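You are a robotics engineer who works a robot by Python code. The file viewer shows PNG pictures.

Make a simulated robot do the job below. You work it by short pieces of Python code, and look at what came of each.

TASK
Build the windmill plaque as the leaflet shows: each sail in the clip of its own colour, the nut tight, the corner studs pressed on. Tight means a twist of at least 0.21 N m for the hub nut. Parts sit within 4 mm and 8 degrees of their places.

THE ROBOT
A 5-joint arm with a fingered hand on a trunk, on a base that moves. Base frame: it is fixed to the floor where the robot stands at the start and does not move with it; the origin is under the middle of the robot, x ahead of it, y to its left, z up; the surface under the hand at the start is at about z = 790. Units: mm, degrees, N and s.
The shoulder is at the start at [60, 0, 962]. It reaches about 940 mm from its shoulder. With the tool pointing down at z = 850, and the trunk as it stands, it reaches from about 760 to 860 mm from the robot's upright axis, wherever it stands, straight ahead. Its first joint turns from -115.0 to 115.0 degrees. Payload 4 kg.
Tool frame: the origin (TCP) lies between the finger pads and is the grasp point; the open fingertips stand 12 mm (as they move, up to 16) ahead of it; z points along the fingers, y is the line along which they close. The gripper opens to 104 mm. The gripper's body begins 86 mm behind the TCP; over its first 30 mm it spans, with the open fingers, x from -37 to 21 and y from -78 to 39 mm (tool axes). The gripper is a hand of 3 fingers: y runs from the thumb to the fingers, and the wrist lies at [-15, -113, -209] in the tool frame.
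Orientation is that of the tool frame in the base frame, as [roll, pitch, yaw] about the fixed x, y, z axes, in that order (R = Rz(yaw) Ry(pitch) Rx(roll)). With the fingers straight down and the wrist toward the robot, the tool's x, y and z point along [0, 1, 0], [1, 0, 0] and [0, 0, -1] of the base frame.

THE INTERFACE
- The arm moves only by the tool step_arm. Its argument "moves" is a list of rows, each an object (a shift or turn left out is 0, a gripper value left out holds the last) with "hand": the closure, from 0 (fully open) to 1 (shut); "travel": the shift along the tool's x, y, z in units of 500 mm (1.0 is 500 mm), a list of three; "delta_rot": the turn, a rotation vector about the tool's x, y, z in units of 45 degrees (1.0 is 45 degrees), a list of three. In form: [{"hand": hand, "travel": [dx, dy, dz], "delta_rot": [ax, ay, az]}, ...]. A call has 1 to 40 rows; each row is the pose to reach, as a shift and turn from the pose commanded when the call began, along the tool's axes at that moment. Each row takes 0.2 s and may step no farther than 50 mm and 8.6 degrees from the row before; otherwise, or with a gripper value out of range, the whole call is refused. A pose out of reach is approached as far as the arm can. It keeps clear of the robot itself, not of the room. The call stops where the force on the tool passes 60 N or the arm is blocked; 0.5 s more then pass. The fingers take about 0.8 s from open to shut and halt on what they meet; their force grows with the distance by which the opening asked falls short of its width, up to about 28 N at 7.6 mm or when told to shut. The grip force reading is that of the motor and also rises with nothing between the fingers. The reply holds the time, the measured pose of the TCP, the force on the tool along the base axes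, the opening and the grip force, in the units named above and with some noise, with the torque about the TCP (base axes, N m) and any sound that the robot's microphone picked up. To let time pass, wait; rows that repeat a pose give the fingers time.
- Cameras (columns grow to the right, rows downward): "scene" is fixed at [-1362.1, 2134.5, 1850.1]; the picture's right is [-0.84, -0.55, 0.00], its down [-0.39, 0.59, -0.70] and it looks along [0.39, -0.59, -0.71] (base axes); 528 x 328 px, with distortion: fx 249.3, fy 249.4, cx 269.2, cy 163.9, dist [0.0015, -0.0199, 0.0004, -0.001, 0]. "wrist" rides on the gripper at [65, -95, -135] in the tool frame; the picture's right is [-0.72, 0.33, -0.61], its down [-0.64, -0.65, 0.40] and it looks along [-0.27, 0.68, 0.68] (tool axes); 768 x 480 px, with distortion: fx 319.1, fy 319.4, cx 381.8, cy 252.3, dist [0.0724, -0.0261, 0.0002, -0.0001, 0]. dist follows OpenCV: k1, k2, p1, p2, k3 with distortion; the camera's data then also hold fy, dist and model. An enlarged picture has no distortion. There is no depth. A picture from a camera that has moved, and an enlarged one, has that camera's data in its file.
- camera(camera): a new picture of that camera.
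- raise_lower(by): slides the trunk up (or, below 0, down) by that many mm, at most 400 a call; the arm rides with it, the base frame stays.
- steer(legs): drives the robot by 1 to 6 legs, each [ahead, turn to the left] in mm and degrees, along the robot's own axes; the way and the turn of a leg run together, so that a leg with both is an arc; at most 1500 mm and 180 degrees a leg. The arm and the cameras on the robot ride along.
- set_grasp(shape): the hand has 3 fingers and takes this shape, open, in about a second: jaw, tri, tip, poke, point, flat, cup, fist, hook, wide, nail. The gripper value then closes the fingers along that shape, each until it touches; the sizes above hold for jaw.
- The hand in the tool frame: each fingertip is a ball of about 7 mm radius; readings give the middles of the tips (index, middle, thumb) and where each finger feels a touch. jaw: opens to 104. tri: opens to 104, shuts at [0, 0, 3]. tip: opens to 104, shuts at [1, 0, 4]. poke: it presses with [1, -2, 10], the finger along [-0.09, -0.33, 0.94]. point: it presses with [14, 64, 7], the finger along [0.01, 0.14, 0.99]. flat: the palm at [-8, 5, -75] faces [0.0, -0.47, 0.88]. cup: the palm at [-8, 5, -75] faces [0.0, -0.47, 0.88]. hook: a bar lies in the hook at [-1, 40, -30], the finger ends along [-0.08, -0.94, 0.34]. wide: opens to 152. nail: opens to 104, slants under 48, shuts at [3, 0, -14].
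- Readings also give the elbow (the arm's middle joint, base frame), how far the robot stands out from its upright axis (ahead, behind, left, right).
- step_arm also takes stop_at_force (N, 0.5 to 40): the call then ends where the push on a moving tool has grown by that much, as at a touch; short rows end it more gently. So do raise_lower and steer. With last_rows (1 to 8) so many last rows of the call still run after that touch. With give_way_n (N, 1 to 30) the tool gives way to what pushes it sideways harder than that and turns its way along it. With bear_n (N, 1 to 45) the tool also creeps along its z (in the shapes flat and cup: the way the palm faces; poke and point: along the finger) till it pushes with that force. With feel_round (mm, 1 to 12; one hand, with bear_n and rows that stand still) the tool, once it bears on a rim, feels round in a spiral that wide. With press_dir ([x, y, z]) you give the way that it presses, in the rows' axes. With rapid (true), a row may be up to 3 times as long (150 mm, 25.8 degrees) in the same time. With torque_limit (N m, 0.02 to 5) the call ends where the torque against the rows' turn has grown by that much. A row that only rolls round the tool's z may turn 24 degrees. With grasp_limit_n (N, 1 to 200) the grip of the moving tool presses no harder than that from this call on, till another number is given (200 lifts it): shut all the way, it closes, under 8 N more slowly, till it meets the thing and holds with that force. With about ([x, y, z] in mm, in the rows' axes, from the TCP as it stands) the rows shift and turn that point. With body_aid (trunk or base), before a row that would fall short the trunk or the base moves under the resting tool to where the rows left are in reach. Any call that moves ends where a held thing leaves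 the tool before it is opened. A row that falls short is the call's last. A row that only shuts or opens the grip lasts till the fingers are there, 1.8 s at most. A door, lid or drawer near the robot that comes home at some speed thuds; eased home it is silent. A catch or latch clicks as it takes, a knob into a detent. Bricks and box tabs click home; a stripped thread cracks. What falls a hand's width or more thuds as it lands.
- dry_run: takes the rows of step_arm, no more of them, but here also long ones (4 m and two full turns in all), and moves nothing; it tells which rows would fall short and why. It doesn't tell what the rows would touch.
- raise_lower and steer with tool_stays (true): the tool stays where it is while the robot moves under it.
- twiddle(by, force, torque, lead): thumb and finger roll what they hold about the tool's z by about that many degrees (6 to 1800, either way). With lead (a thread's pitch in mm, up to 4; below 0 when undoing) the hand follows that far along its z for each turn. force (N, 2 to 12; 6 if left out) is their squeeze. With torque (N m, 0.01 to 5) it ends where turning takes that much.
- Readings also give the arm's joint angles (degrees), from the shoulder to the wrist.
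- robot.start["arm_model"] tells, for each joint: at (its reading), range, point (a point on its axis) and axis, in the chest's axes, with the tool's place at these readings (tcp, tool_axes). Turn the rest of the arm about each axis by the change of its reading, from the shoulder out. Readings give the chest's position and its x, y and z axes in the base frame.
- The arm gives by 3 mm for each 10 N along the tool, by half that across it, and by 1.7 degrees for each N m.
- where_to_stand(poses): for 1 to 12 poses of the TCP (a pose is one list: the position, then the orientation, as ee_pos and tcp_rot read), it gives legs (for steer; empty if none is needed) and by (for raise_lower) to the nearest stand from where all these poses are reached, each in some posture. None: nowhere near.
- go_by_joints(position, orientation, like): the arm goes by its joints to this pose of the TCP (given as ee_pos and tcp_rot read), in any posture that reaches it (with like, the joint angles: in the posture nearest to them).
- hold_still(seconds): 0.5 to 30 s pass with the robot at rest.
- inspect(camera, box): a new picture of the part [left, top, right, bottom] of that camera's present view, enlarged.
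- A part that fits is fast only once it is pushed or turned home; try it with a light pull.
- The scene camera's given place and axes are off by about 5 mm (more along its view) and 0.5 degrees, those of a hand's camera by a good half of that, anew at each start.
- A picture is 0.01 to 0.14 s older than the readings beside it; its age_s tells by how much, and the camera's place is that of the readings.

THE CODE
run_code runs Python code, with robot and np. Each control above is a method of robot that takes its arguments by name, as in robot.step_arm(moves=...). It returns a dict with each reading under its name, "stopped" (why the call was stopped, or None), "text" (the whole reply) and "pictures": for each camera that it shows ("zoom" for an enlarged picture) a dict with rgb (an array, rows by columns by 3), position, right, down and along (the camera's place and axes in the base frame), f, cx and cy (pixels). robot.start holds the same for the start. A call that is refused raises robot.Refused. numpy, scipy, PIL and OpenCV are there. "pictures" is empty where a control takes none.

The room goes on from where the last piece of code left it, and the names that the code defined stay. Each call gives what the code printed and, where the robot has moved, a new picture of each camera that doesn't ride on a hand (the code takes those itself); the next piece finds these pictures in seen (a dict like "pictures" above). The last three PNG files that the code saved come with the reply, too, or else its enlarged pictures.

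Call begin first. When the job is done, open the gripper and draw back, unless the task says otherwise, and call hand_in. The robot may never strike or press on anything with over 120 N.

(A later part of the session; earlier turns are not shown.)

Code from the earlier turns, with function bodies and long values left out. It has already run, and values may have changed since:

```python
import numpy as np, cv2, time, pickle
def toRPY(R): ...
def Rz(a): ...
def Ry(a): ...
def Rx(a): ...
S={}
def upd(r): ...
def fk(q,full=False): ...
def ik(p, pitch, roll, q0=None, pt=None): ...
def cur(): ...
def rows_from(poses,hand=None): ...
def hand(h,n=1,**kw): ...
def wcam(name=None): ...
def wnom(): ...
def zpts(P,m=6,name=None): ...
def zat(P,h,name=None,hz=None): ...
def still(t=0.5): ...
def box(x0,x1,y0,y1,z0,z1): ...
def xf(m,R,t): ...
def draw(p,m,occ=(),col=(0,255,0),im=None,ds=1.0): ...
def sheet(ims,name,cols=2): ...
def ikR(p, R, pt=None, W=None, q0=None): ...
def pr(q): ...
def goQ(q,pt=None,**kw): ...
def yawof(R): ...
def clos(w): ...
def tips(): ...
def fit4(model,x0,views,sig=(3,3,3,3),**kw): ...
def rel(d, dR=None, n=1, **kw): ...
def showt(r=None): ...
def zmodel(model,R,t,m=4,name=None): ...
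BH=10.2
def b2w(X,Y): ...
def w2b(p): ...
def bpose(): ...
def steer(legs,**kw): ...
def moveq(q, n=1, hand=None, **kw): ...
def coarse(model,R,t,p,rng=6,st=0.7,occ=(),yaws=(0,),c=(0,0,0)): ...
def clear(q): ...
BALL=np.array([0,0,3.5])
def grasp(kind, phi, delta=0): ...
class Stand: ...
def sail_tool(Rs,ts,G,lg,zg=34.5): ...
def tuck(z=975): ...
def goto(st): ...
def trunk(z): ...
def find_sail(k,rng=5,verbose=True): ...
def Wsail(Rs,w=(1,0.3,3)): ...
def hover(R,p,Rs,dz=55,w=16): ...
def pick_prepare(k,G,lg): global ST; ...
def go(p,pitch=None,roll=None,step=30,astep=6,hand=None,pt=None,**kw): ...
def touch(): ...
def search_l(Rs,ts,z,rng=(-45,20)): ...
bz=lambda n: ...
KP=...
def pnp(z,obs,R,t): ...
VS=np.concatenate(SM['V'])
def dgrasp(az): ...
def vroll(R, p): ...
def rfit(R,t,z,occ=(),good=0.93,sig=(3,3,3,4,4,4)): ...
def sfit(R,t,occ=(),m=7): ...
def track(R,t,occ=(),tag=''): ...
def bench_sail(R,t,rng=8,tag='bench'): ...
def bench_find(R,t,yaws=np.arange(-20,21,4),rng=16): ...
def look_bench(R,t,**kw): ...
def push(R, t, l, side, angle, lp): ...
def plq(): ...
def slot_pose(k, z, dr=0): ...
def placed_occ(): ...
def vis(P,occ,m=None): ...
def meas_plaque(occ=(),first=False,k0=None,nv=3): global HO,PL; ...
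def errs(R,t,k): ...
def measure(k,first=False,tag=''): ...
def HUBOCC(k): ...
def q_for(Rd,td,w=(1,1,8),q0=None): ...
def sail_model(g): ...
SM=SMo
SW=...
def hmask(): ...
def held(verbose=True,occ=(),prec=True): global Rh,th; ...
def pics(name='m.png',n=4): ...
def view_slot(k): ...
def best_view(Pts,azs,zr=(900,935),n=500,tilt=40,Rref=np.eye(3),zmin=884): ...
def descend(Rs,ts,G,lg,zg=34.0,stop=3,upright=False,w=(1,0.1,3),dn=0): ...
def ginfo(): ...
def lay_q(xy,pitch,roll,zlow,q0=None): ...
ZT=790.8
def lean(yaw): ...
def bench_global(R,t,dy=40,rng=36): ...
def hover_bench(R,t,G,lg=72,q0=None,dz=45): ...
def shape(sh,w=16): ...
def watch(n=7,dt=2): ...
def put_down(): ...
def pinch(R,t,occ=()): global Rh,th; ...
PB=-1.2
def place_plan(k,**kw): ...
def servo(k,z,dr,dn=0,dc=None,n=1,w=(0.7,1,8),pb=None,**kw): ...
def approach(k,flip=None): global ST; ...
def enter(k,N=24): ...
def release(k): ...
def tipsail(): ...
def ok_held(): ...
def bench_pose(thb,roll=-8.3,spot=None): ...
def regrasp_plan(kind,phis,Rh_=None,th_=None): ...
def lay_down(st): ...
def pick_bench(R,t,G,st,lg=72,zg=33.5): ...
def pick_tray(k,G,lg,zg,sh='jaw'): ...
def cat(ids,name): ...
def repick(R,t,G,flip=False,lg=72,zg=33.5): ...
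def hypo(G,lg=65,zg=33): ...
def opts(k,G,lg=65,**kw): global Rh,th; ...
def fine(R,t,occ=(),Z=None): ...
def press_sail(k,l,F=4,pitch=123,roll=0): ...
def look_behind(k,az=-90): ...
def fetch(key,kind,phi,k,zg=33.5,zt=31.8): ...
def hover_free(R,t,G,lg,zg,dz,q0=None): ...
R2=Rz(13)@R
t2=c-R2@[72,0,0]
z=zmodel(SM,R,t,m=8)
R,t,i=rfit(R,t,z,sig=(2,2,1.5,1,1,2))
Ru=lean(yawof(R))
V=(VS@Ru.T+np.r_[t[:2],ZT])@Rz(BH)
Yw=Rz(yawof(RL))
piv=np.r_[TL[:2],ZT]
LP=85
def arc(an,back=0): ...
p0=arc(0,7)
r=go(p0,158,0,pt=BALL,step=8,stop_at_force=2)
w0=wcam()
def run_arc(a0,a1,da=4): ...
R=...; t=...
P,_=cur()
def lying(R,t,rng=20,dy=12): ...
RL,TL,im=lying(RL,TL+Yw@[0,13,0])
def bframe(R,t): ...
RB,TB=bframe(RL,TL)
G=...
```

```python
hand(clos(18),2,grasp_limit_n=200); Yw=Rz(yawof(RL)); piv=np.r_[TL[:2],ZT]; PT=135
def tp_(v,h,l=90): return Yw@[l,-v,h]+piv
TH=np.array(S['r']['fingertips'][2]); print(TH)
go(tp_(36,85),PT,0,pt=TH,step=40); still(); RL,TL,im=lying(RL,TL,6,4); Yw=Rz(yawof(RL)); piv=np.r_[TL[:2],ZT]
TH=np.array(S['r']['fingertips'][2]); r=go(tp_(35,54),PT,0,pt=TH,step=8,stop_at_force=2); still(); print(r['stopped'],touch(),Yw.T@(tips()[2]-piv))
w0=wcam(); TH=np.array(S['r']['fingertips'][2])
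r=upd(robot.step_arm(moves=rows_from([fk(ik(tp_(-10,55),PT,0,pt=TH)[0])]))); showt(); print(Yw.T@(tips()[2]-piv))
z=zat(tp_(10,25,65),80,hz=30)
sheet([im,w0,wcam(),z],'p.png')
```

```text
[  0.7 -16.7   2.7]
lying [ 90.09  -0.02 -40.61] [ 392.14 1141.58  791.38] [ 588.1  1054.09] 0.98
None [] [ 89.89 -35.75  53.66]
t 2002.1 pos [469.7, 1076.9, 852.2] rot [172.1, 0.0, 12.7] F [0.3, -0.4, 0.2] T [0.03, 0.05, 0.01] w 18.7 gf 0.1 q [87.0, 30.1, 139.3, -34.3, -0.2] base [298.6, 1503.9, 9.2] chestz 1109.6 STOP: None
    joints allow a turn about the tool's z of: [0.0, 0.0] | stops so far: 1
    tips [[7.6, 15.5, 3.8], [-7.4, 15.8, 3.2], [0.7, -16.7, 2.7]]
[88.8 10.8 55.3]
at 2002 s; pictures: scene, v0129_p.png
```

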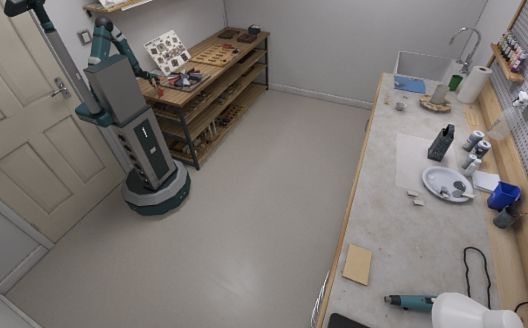

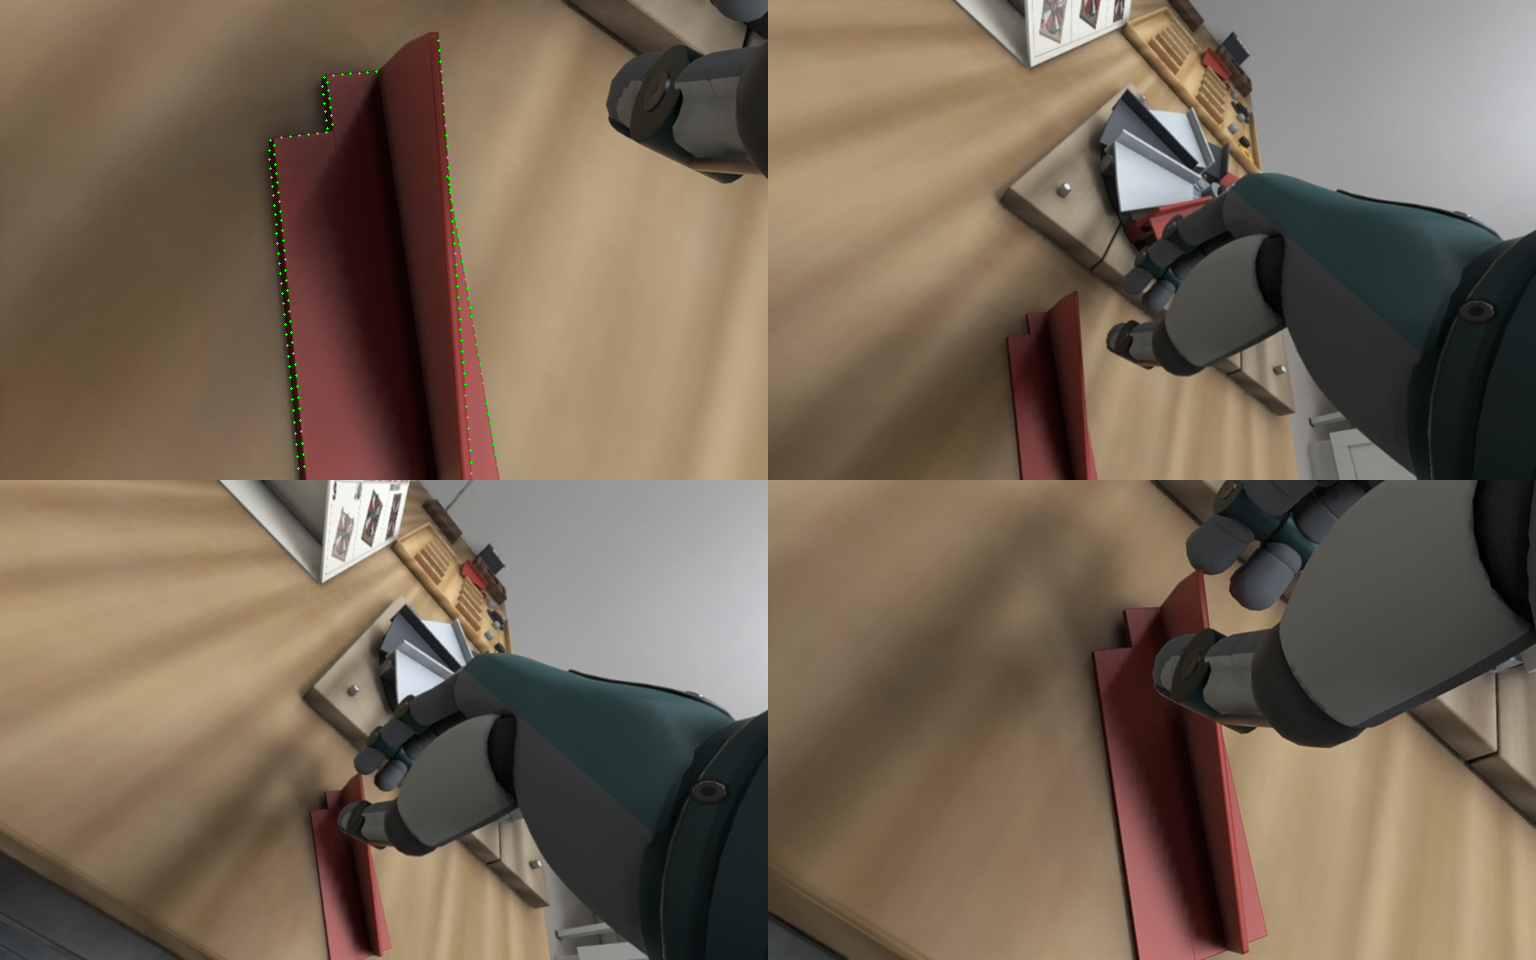

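```python
R,t,im=lying(RL,TL+Yw@[0,15,0],24,14); print('moved',Yw.T@(R@[77,0,0]+t-RL@[77,0,0]-TL),yawof(R)-yawof(RL),((tips()-t)@R).round(1))
sheet([im],'p.png')
```

```text
lying [ 92.44  -0.19 -39.91] [ 391.84 1142.81  792.37] [ 588.02 1055.36] 0.66
moved [-1.04  1.68  1.23] 0.6986249829285072 [[119.8  56.8   2.6]
 [110.8  58.   14.6]
 [ 90.1  53.  -11.2]]
at 2002 s; pictures: v0130_p.png
```

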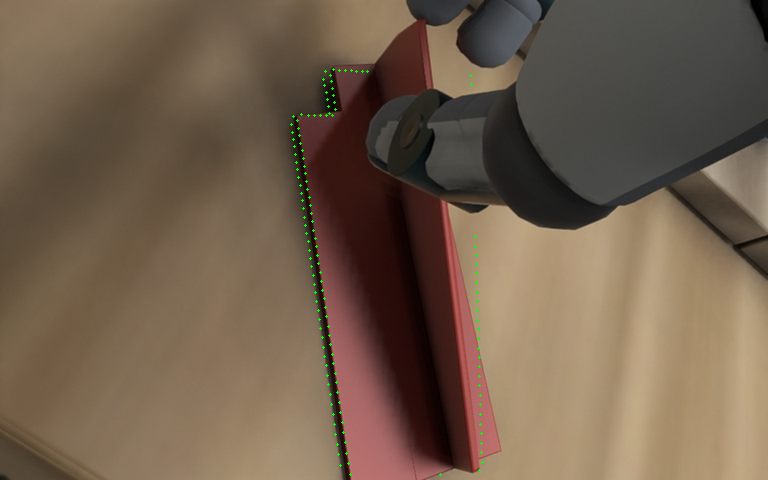

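```python
go(cur()[0]+[0,0,28],step=10)
TH=np.array(S['r']['fingertips'][2]); go(tp_(36,85),PT,0,pt=TH,step=40); still(); RL,TL,im=lying(RL,TL,6,4); Yw=Rz(yawof(RL)); piv=np.r_[TL[:2],ZT]
TH=np.array(S['r']['fingertips'][2]); r=go(tp_(35,48.5),PT,0,pt=TH,step=8,stop_at_force=2); still(); print(r['stopped'],touch(),((tips()-TL)@RL).round(1))
TH=np.array(S['r']['fingertips'][2])
r=upd(robot.step_arm(moves=rows_from([fk(ik(tp_(-8,49.5),PT,0,pt=TH)[0])]))); showt(); print(Yw.T@(tips()[2]-piv))
z=zat(tp_(10,25,65),80,hz=30)
sheet([wcam(),z],'p.png')
```

```text
lying [ 90.16   0.08 -40.08] [ 390.83 1142.37  790.81] [ 586.95 1055.11] 0.98
None [] [[118.9  52.1  52.2]
 [109.   52.7  63.5]
 [ 90.5  48.5  35.9]]
t 2007.8 pos [466.7, 1075.0, 846.8] rot [171.9, -0.1, 11.9] F [0.2, -1.3, -0.2] T [-0.01, 0.0, 0.0] w 18.7 gf 0.1 q [87.3, 31.4, 139.1, -35.6, 0.1] base [298.6, 1503.9, 9.2] chestz 1109.6 STOP: None
    joints allow a turn about the tool's z of: [0.0, 0.0] | stops so far: 1
    tips [[7.6, 15.5, 3.8], [-7.4, 15.8, 3.2], [0.7, -16.7, 2.7]]
[89.47  8.45 49.24]
at 2008 s; pictures: scene, v0131_p.png
```

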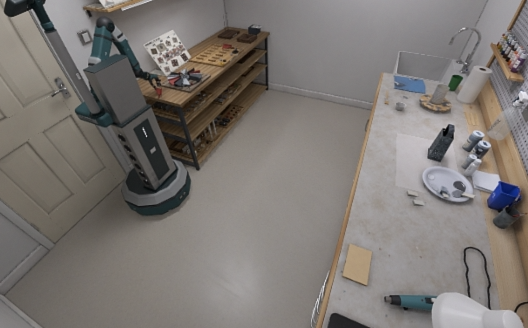

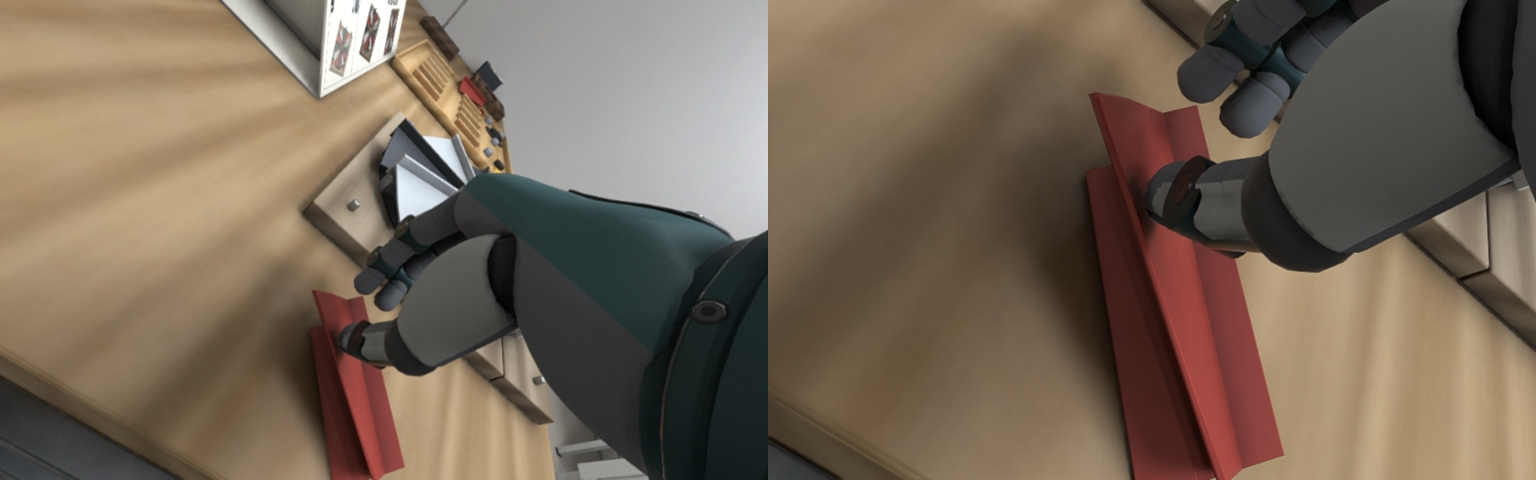

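```python
TH=np.array(S['r']['fingertips'][2]); ps=[]
for k_,pa in enumerate(np.linspace(16,48,5)):
    a=np.radians(pa); ps.append(fk(ik(tp_(-50*np.sin(a),50*np.cos(a),89),PT-2.5*(k_+1),0,pt=TH)[0]))
r=upd(robot.step_arm(moves=rows_from(ps))); showt()
z=zat(tp_(-10,25,65),80,hz=30)
sheet([wcam(),z],'p.png')
```

```text
t 2009.4 pos [487.0, 1099.0, 832.4] rot [159.7, 0.0, 15.5] F [-0.4, -0.2, 0.2] T [0.01, 0.02, -0.01] w 18.7 gf 0.1 q [84.1, 40.0, 145.6, -62.8, 0.0] base [298.6, 1503.9, 9.2] chestz 1109.6 STOP: None
    joints allow a turn about the tool's z of: [0.0, 0.0] | stops so far: 1
    tips [[7.6, 15.5, 3.8], [-7.4, 15.8, 3.2], [0.7, -16.7, 2.7]]
at 2009 s; pictures: scene, v0132_p.png
```

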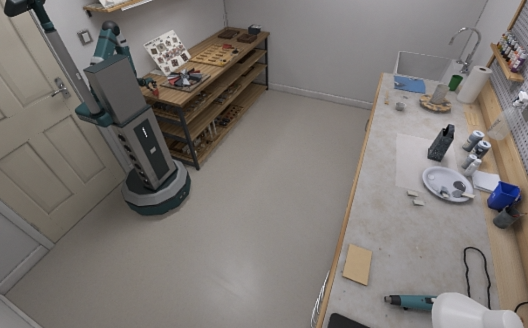

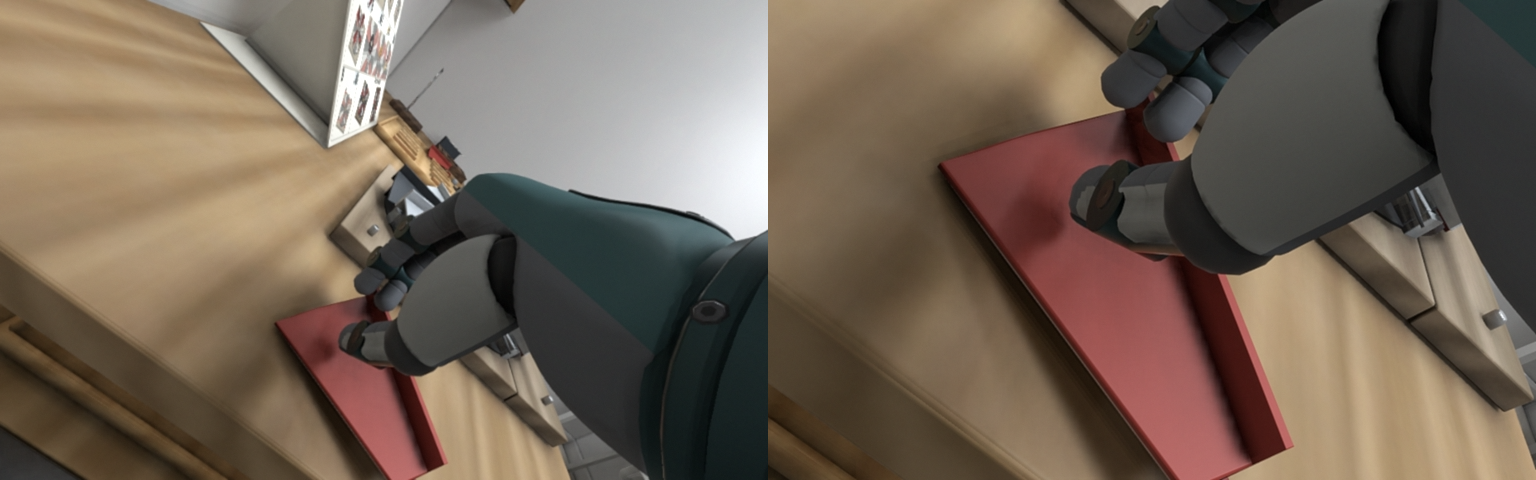

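```python
P,_=cur(); go(P+[0,0,25],135,0,step=10); go(P+[0,0,55],143,0,hand=clos(36)); still()
R,t,im=bench_sail(Yw,TL,10); RS_,TS_=R.copy(),t.copy()
Ru=Rz(yawof(R)); TH=np.array(S['r']['fingertips'][2]); pv=Ru@[100,0,0]+t
def tabp(an,n,h=11): 
    p=Rz(an)@(Ru@[9,n,0]+t-pv)+pv; p[2]=ZT+h; return p
q,ok=ik(tabp(0,18),138,0,pt=TH); P,Rt=fk(q); print(q,ok,((np.array(S['r']['fingertips'])@Rt.T+P-t)@Ru).round(1))
sheet([wcam(),im],'p.png')
```

```text
bench [ 392.1  1144.17  791.33] [ 588.52 1056.66] [ -8.85  -0.51 -39.84] 0.88
[ 93.55  36.26 146.07 -44.34   0.  ] True [[ 52.6 -11.5  13.3]
 [ 39.9 -23.5  14.5]
 [  9.   18.   10.5]]
at 2012 s; pictures: scene, v0133_p.png
```

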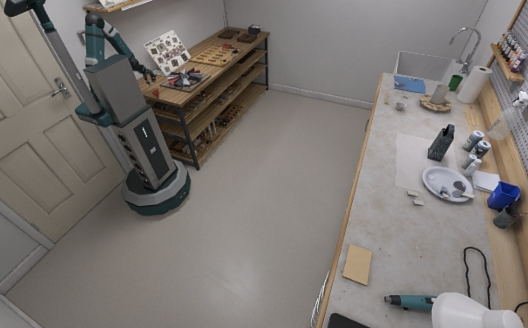

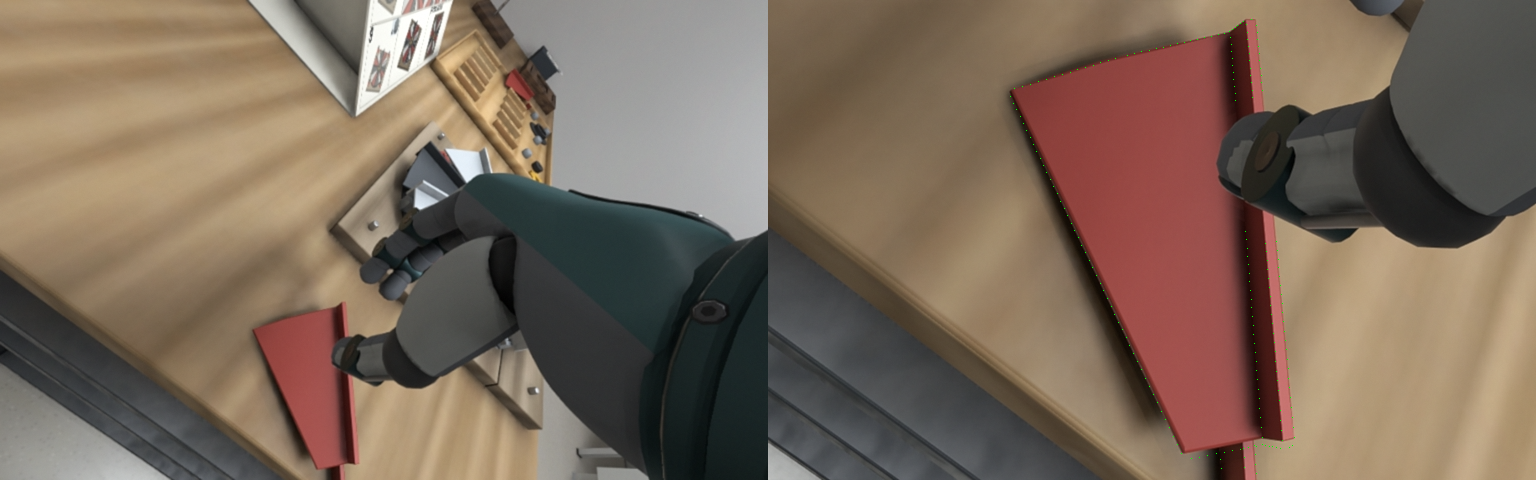

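```python
def tabp(an,n,h=12.5): 
    p=Rz(an)@(Ru@[8,n,0]+t-pv)+pv; p[2]=ZT+h; return p
go(tabp(0,14.5,62),143,0,pt=TH); still(); TH=np.array(S['r']['fingertips'][2])
r=go(tabp(0,14.5),143,0,pt=TH,step=8,stop_at_force=2); print(r['stopped'],touch(),((tips()-t)@Ru).round(1).tolist())
if not r['stopped']:
    ps=[fk(ik(tabp(an,10.5),143,0,pt=TH)[0]) for an in np.linspace(0,19,9)]+[fk(ik(tabp(19,15),143,0,pt=TH)[0])]
    r=upd(robot.step_arm(moves=rows_from(ps),stop_at_force=3)); print(r['stopped'])
    go(cur()[0]+[0,0,55],step=15)
    R2=Rz(19)@R; t2=Rz(19)@(t-pv)+pv
    q,e=hover_free(R2,t2,G,72,33,40); goQ(q,hand=clos(16)); still()
    R,t,im=bench_sail(R2,t2,10); RS_,TS_=R.copy(),t.copy(); print(hover_free(R,t,G,72,33,0))
    sheet([wcam(),im],'p.png')
```

```text
None [] [[51.2, -14.6, 11.9], [38.4, -26.5, 13.1], [7.8, 15.3, 13.4]]
None
Traceback (most recent call last):
  File "code185", line 10, in <module>
    q,e=hover_free(R2,t2,G,72,33,40); goQ(q,hand=clos(16)); still()
        ~~~~~~~~~~^^^^^^^^^^^^^^^^^^
  File "code174", line 4, in hover_free
    q,ok,err=ikR(R@[lg,0,zg]+t+[0,0,dz],R@G,pt=BALL,W=Wsail(R,(1,1,0.01)),q0=q0); assert ok,q
                                                                                         ^^
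AssertionError: [ 93.18  29.05 147.68 -42.07  59.39]
at 2020 s; pictures: scene
```

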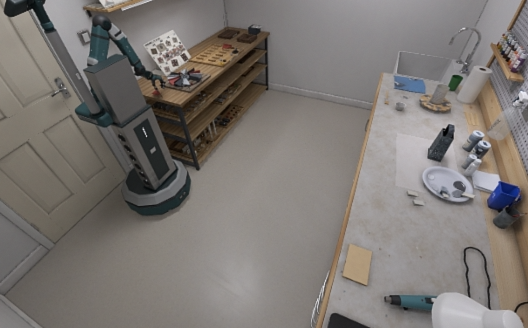

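```python
G=grasp('T',25,4); upd(robot.raise_lower(by=50))
q,e=hover_free(R2,t2,G,72,33,40); goQ(q,hand=clos(16)); still()
R,t,im=bench_sail(R2,t2,10); RS_,TS_=R.copy(),t.copy(); print(hover_free(R,t,G,72,33,0))
sheet([wcam(),im],'p.png')
```

```text
bench [ 375.68 1116.35  790.44] [ 567.43 1032.18] [-10.37  -1.99 -23.38] 0.9
(array([ 92.64,  49.8 , 140.95, -60.77,  35.37]), array([ 0.  , -0.  ,  2.72]))
at 2024 s; pictures: scene, v0134_p.png
```

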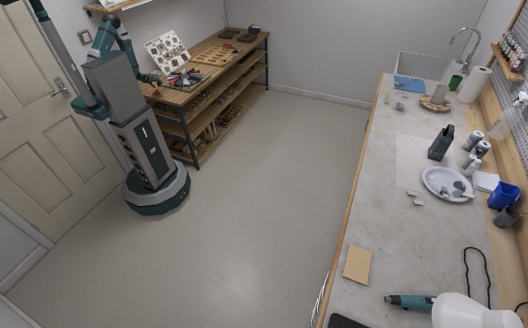

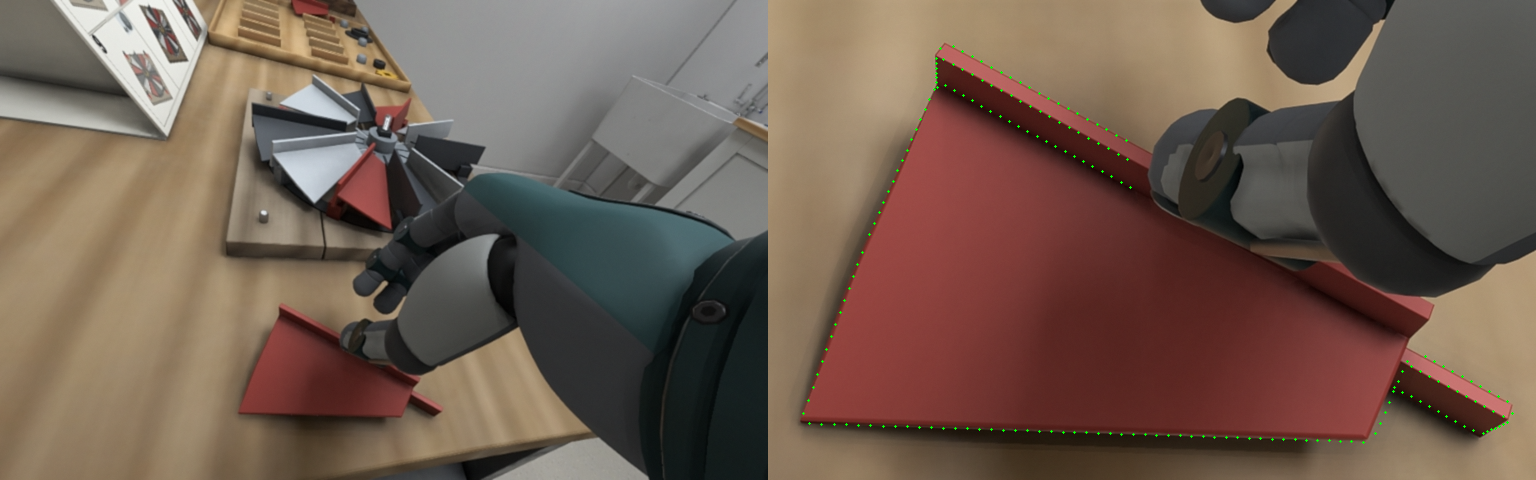

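```python
def bench_fix(R,t):
    R=lean(yawof(R)); Z=[zpts(box(-3,45,-2,8,0,40)@R.T+t,6),zpts(box(78,128,-2,8,2,40)@R.T+t,6)]; m=hmask()
    for z in Z: z['mask']=m
    M=xf(SW,Rx(-8.3),np.zeros(3)); x,i=fit4(M,np.r_[t,yawof(R)],Z,sig=(2,2,2,2),ws=(3,2,1.2,0.8,0.5,0.35),ds=0.8)
    R,t=lean(x[3]),x[:3]; print('fix',x,i['in']); return R,t,[draw(z,xf(SW,R,t),ds=2) for z in Z]
R,t,ims=bench_fix(R,t)
q,e=hover_free(R,t,G,72,32,14); goQ(q,pt=BALL); q,e=hover_free(R,t,G,72,32,0); r=moveq(q,6,stop_at_force=2); still()
R,t,ims=bench_fix(R,t); print(e,r['stopped'],touch(),((tips()-t)@R).round(1).tolist())
sheet(ims,'p.png')
```

```text
fix [ 375.86 1116.96  790.46  -24.19] 1.0
fix [ 376.47 1116.67  790.38  -24.11] 1.0
[ 0.   -0.    4.39] None [] [[79.1, -13.5, 32.8], [63.5, -14.2, 26.1], [69.2, 16.9, 32.9]]
at 2026 s; pictures: scene, v0135_p.png
```

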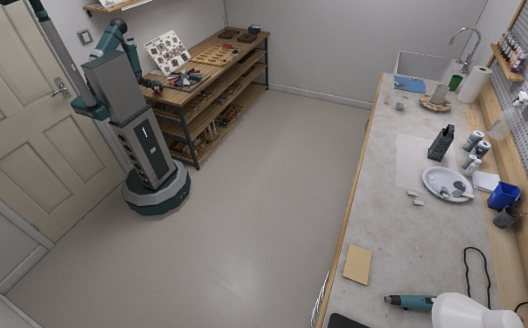

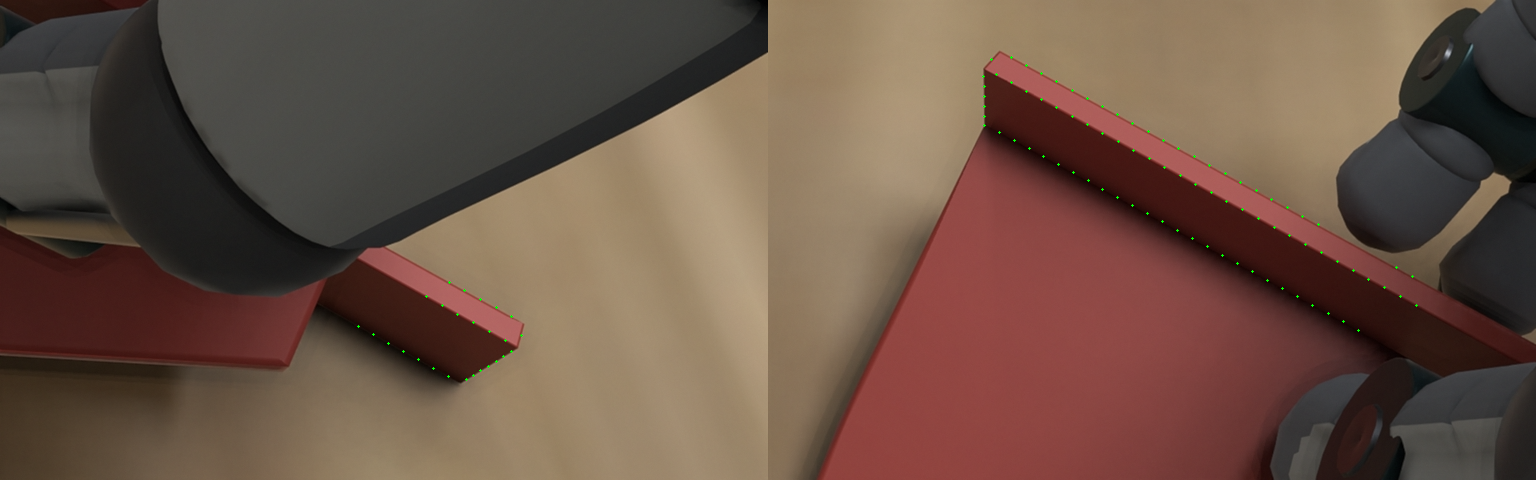

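```python
go(cur()[0]+[0,0,1.3]); print(((tips()-t)@R).round(1).tolist())
im=pinch(R,t); rel([0,0,6],n=2); held(); ginfo(); ok_held(); watch(2,2); R,t,z=held(); ginfo()
Rd,td=slot_pose(11,20,0); print(q_for(Rd@Ry(PB),td,w=(0.7,1,8),q0=[90,57,75,0,36]))
for dx in (-60,-40,-20,20):
    with Stand(bpose()[:2]+dx*S['cR'][:2,0],bpose()[2],S['cp'][2]): print(dx,q_for(Rd@Ry(PB),td,w=(0.7,1,8),q0=[90,57,75,0,36]))
sheet([im,draw(z,xf(SM,R,t),ds=2)],'p.png')
```

```text
[[78.6, -14.4, 34.1], [63.0, -15.0, 27.4], [68.7, 16.1, 34.2]]
pinched moved [-0.81  1.51  1.58] rpy [ -8.8   -1.19 -15.12] in 0.9 tips [[78.8, -7.9, 34.1], [63.4, -6.5, 27.3], [72.6, 6.2, 32.5]] w 0.0 7.8
['touch: [[7.8, 0.4, 3.9], [-9.0, 0.8, 3.4], [-2.1, -7.1, 6.5]]']
held: shift [ 0.08 -0.16 -1.07] turn [-0.89  0.51 -0.2 ] rpy [ -9.77  -0.75 -15.4 ] in 0.89 w 0.0 6.9 F [0.0, 0.1, -0.1]
   tips(nom) in sail [[78.4, -10.1, 35.2], [62.5, -8.3, 28.7], [71.0, 4.1, 34.6]] theta-psi 64.0 ['touch: [[7.8, -0.7, 3.8], [-8.3, 1.4, 3.2], [0.6, -4.4, 3.9]]']
   [-0.69 -1.02  0.28] 0.89 0.0 7.4 [[9.5, 3.6, 4.2], [-8.8, 5.0, 3.8], [-1.1, -9.0, 2.4]]
   [-0.71 -1.03  0.28] 0.89 0.0 7.5 [[9.5, 3.6, 4.2], [-8.8, 5.0, 3.8], [-1.1, -9.0, 2.4]]
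held: shift [ 0.19 -0.49 -1.16] turn [ 0.63  0.98 -0.37] rpy [ -9.85  -0.81 -15.48] in 0.89 w 0.0 7.5 F [-0.3, 0.2, -0.3]
   tips(nom) in sail [[78.4, -10.1, 35.2], [62.4, -8.3, 28.8], [70.9, 4.1, 34.7]] theta-psi 63.9 ['touch: [[7.7, -1.6, 4.2], [-9.1, 0.6, 4.7], [0.0, -5.0, 3.3]]']
(array([90.96, 63.8 , 68.61,  9.63, 41.73]), array([ 0.54, -0.47,  0.01]))
-60 (array([86.59, 64.86, 66.04, 12.69, 47.09]), array([ 3.51, -2.48,  0.03]))
-40 (array([88.05, 64.39, 67.15, 11.5 , 45.32]), array([ 2.48, -1.88,  0.02]))
-20 (array([89.5 , 64.05, 68.  , 10.47, 43.53]), array([ 1.49, -1.21,  0.02]))
20 (array([92.41, 63.69, 68.97,  8.98, 39.92]), array([-0.35,  0.33, -0.  ]))
at 2035 s; pictures: scene, v0136_p.png
```

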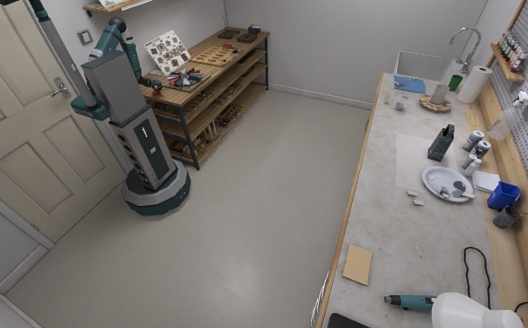

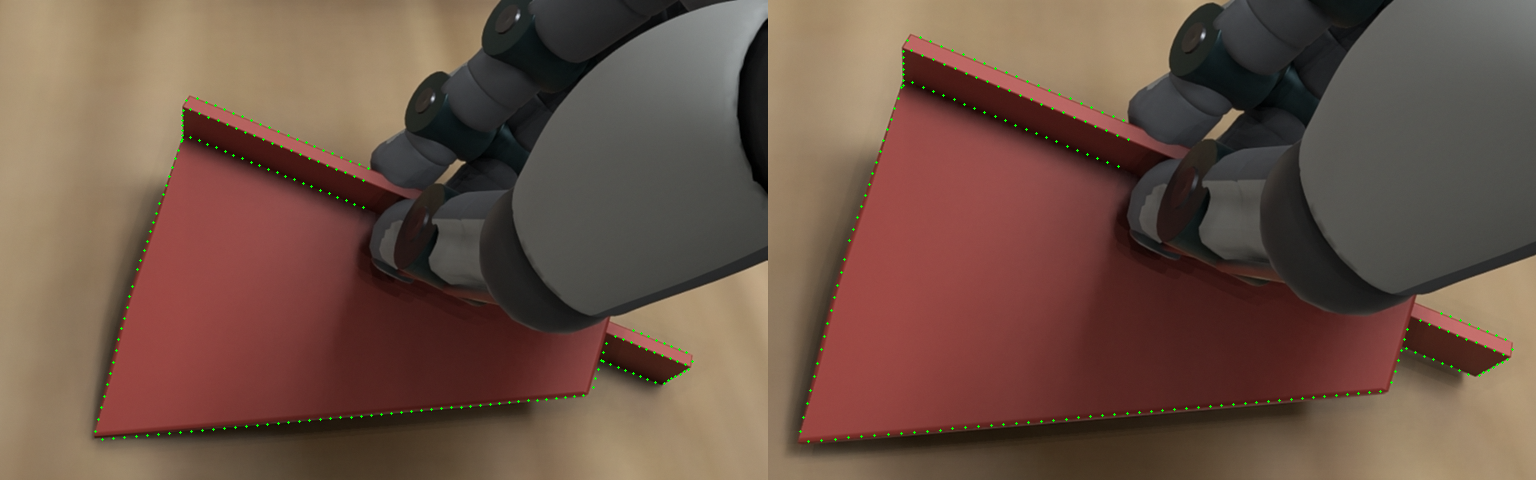

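```python
def approach_here(k,q0=None):
    Rd,td=slot_pose(k,78,2.5); q,err=q_for(Rd@Ry(PB),td,q0=q0); P=fk(q)[0]; a,b=pr(q)
    c=cur()[0]; go([c[0],c[1],P[2]+10]); go(P+[0,0,10],a,b,step=35); go(P,a,b); held(); ok_held()
    R,t,e=measure(k,True); Rd,td=slot_pose(k,20,0); q,err=q_for(Rd@Ry(PB),td,w=(0.7,1,8)); print('ik err',err); ginfo()
    assert abs(err[0])<3 and abs(err[1])<2
    servo(k,42,3,n=3); R,t,e=measure(k); ok_held()
    servo(k,28,2.2,n=3,stop_at_force=2); R,t,e=measure(k); ok_held()
approach_here(11,[90,60,70,8,40]); pics(); ginfo()
```

```text
Traceback (most recent call last):
  File "code189", line 8, in <module>
    approach_here(11,[90,60,70,8,40]); pics(); ginfo()
    ~~~~~~~~~~~~~^^^^^^^^^^^^^^^^^^^^
  File "code189", line 3, in approach_here
    c=cur()[0]; go([c[0],c[1],P[2]+10]); go(P+[0,0,10],a,b,step=35); go(P,a,b); held(); ok_held()
                ~~^^^^^^^^^^^^^^^^^^^^^
ValueError: unreachable [ 92.6   23.48 147.04 -37.52  34.  ]
at 2035 s; pictures: none, as the robot has not moved
```

```python
c=cur()[0]; go([c[0],c[1],905]); c=cur()[0]; go(np.r_[c[:2]+b2w(0,-40),925])
approach_here(11,[90,60,70,8,40]); pics(); ginfo()
```

```text
held: shift [-0.2   0.26 -0.17] turn [ 0.68  1.82 -4.9 ] rpy [  0.99  -0.31 -24.87] in 0.97 w 0.0 7.2 F [-0.1, 0.2, 0.3]
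 h0 3.36 h1 1.79 c0 -5.77 c1 -7.07 gin 2.51 gout -0.05 zt 79.96 zc 81.40 roll 0.95 pitch -0.74 | HO [-0.38  0.07  0.03] in 0.94/0.94 F [-0.1, 0.2, 0.3]
ik err [-3.    2.79 -0.04]
   tips(nom) in sail [[79.1, -9.2, 35.5], [63.3, -8.8, 28.6], [70.6, 4.3, 34.7]] theta-psi 58.1 ['touch: [[8.5, 0.3, 4.1], [-8.2, 0.7, 4.3], [0.3, -3.8, 3.9]]']
Traceback (most recent call last):
  File "code190", line 2, in <module>
    approach_here(11,[90,60,70,8,40]); pics(); ginfo()
    ~~~~~~~~~~~~~^^^^^^^^^^^^^^^^^^^^
  File "code189", line 5, in approach_here
    assert abs(err[0])<3 and abs(err[1])<2
           ^^^^^^^^^^^^^^^^^^^^^^^^^^^^^^^
AssertionError
at 2040 s; pictures: scene, 3043_zoom.png, 3044_zoom.png, 3045_zoom.png
```

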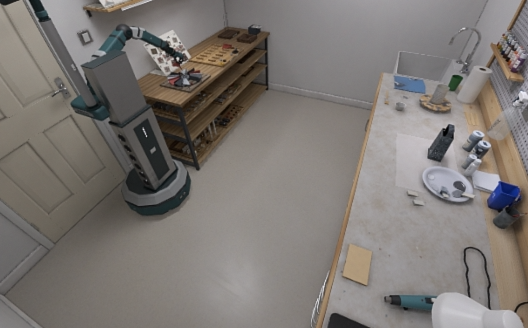

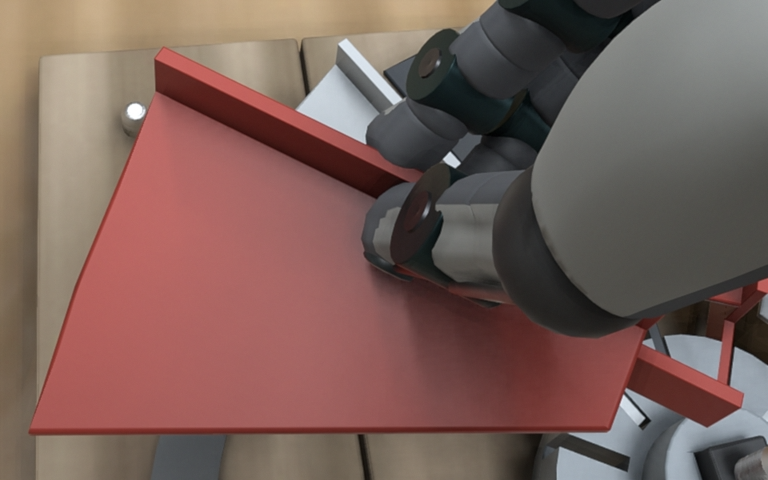

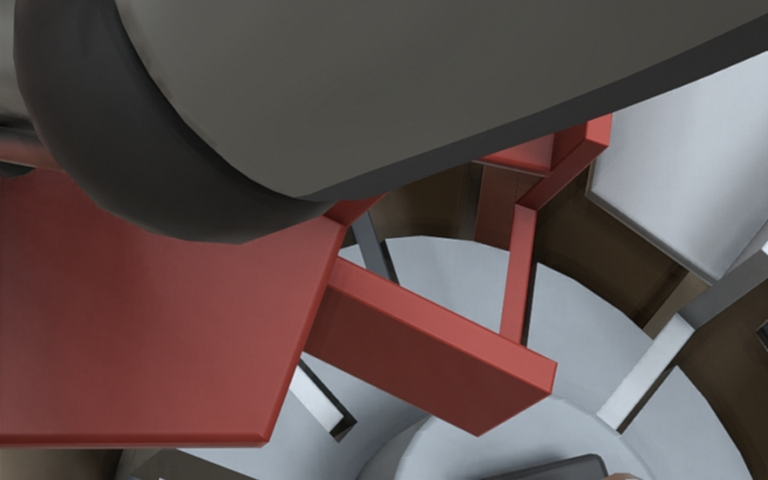

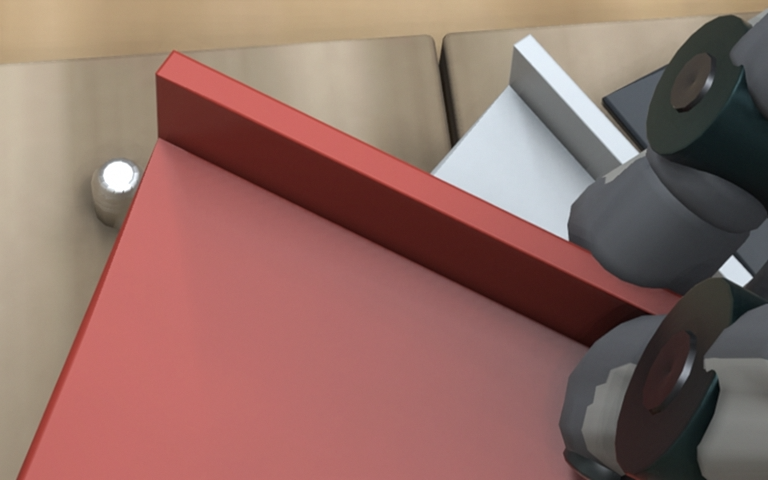

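```python
def trim_base(k,rng=(-90,21)):
    Rd,td=slot_pose(k,20,0); best=None
    for dx in np.arange(rng[0],rng[1],5):
        with Stand(bpose()[:2]+dx*S['cR'][:2,0],bpose()[2],S['cp'][2]):
            q,e=q_for(Rd@Ry(PB),td,w=(0.7,1,8))
        if best is None or np.linalg.norm(e)<best[0]: best=(np.linalg.norm(e),dx)
    print('trim',best); return best[1]
dx=trim_base(11); go(cur()[0]+[0,0,20]); steer([[dx,0]]); held(); ok_held()
approach_here(11); pics(); ginfo()
```

```text
trim (np.float64(0.0646714976348008), np.int64(-65))
held: shift [-0.05 -0.35 -0.43] turn [-0.22  0.21  0.68] rpy [  0.59  -0.53 -23.92] in 0.98 w 0.0 7.3 F [-0.7, 0.3, -0.4]
held: shift [-0.12  0.16  0.31] turn [-0.   -0.26  0.13] rpy [  0.19  -1.84 -19.15] in 0.94 w 0.0 6.8 F [-0.3, -0.2, -0.3]
 h0 1.29 h1 1.33 c0 1.57 c1 1.63 gin 5.56 gout -3.73 zt 78.53 zc 82.14 roll 0.18 pitch -1.85 | HO [-0.24 -0.07  0.09] in 0.94/0.95 F [-0.3, -0.2, -0.3]
ik err [ 0.42 -0.31  0.  ]
   tips(nom) in sail [[79.2, -9.3, 35.6], [63.3, -8.6, 28.7], [70.8, 4.4, 34.8]] theta-psi 58.8 ['touch: [[8.5, -0.7, 4.7], [-9.3, 1.3, 4.3], [-0.4, -3.8, 3.8]]']
 h0 -2.25 h1 -1.58 c0 1.63 c1 2.21 gin 3.17 gout -1.23 zt 42.36 zc 46.12 roll 0.33 pitch -1.92 | HO [-0.24 -0.04  0.08] in 0.97/0.94 F [0.1, 0.2, 0.2]
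 h0 -0.50 h1 -0.54 c0 -0.71 c1 -0.72 gin 3.89 gout -1.98 zt 27.44 zc 33.35 roll 1.85 pitch -3.03 | HO [-0.23 -0.1   0.11] in 0.98/0.94 F [0.8, -0.2, -0.5]
   tips(nom) in sail [[79.0, -9.3, 35.7], [63.0, -8.0, 29.1], [71.1, 4.7, 35.1]] theta-psi 61.4 ['touch: [[7.6, -0.2, 4.0], [-9.0, 1.3, 3.9], [-0.5, -4.0, 4.9]]']
at 2047 s; pictures: scene, v0137_m.png
```

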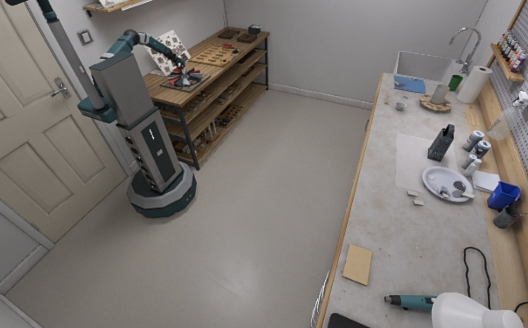

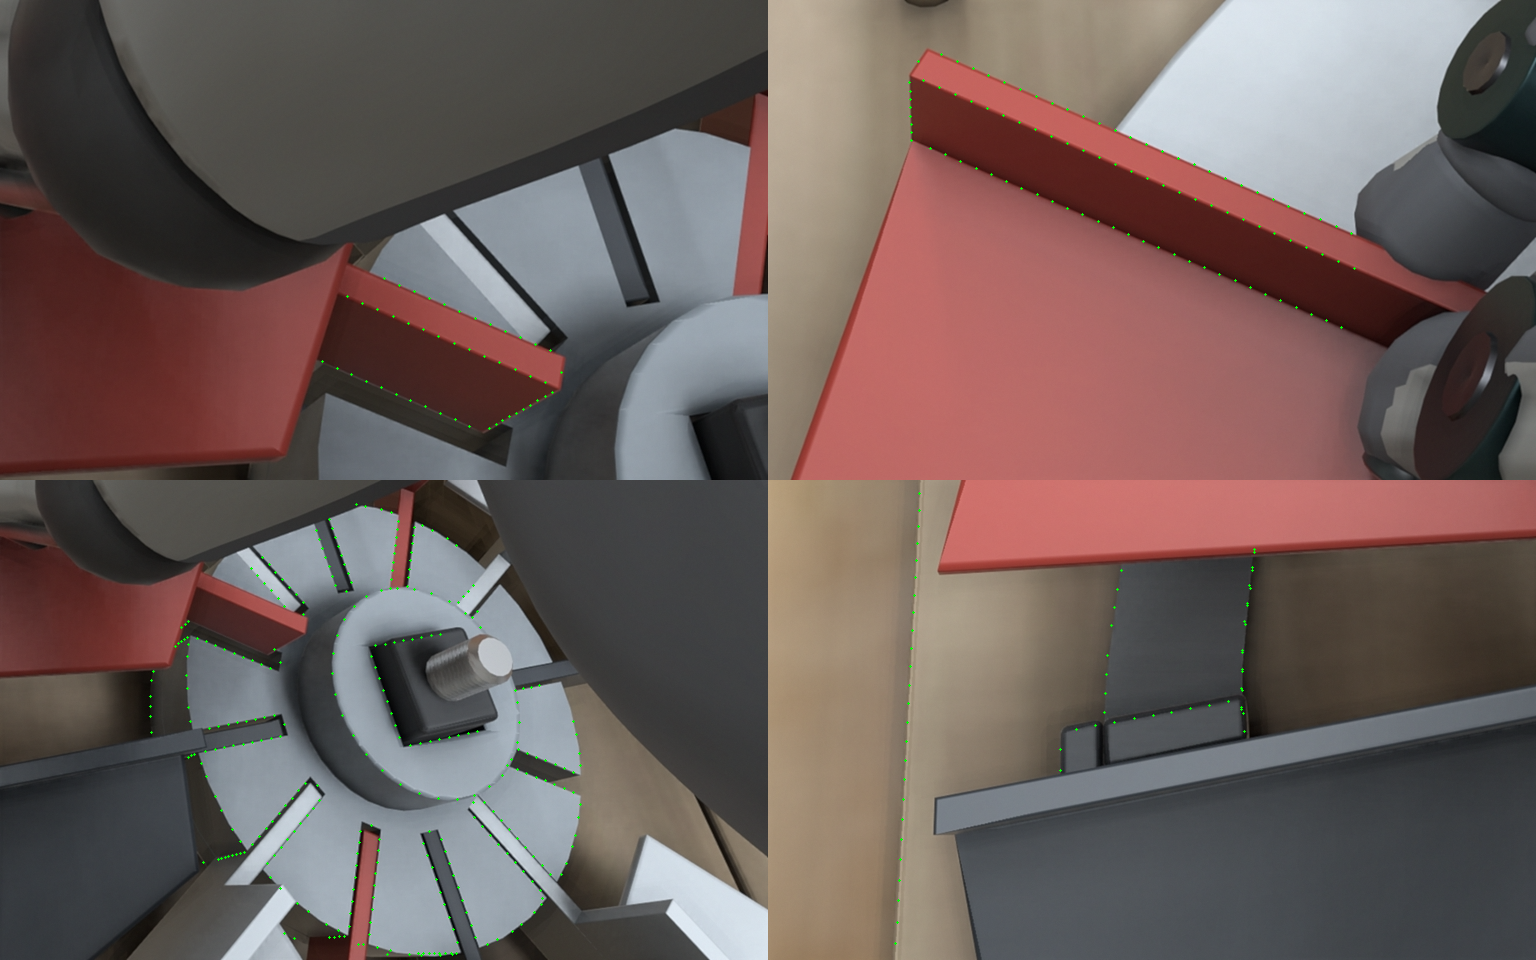

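```python
ok=enter(11); print(ok); pics(n=2); ginfo()
if ok: release(11)
```

```text
hub h0 0.36 h1 0.29 c0 -0.07 c1 -0.11 gin 3.27 gout -1.32 zt 20.12 zc 26.24 roll 2.18 pitch -3.13 | HO [-0.24 -0.05  0.08] in 0.93/0.91 F [-0.3, -0.2, 0.1]
over h0 0.22 h1 0.18 c0 -0.04 c1 -0.05 gin 0.25 gout 1.68 zt 13.45 zc 19.15 roll 2.37 pitch -2.92 | HO [-0.24 -0.06  0.08] in 0.93/0.93 F [-0.8, -0.3, -0.7]
clip h0 0.48 h1 0.31 c0 -0.53 c1 -0.65 gin 0.46 gout 1.40 zt 7.64 zc 11.99 roll 2.65 pitch -2.22 | HO [-0.24 -0.07  0.09] in 0.93/0.92 F [0.7, 0.8, -0.4]
seat h0 0.22 h1 0.13 c0 -0.24 c1 -0.28 gin 0.20 gout 1.61 zt 7.24 zc 10.21 roll 2.07 pitch -1.51 | HO [-0.23 -0.04  0.09] in 0.92/0.93 F [-0.1, -0.2, 0.0]
True
   tips(nom) in sail [[78.7, -9.0, 36.2], [62.9, -7.9, 29.3], [70.7, 4.8, 35.5]] theta-psi 59.8 ['touch: [[8.1, -0.6, 4.9], [-9.0, 0.9, 4.2], [-0.5, -3.9, 3.6]]']
placed 11 h0 -0.37 h1 -0.40 c0 -0.55 c1 -0.56 gin -0.25 gout 2.05 zt 7.65 zc 7.78 roll -2.69 pitch -0.07 HO [-0.22  0.03 -0.46  0.04] 0.95 1.0 0.93
at 2055 s; pictures: scene, v0138_m.png, v0139_r.png
```

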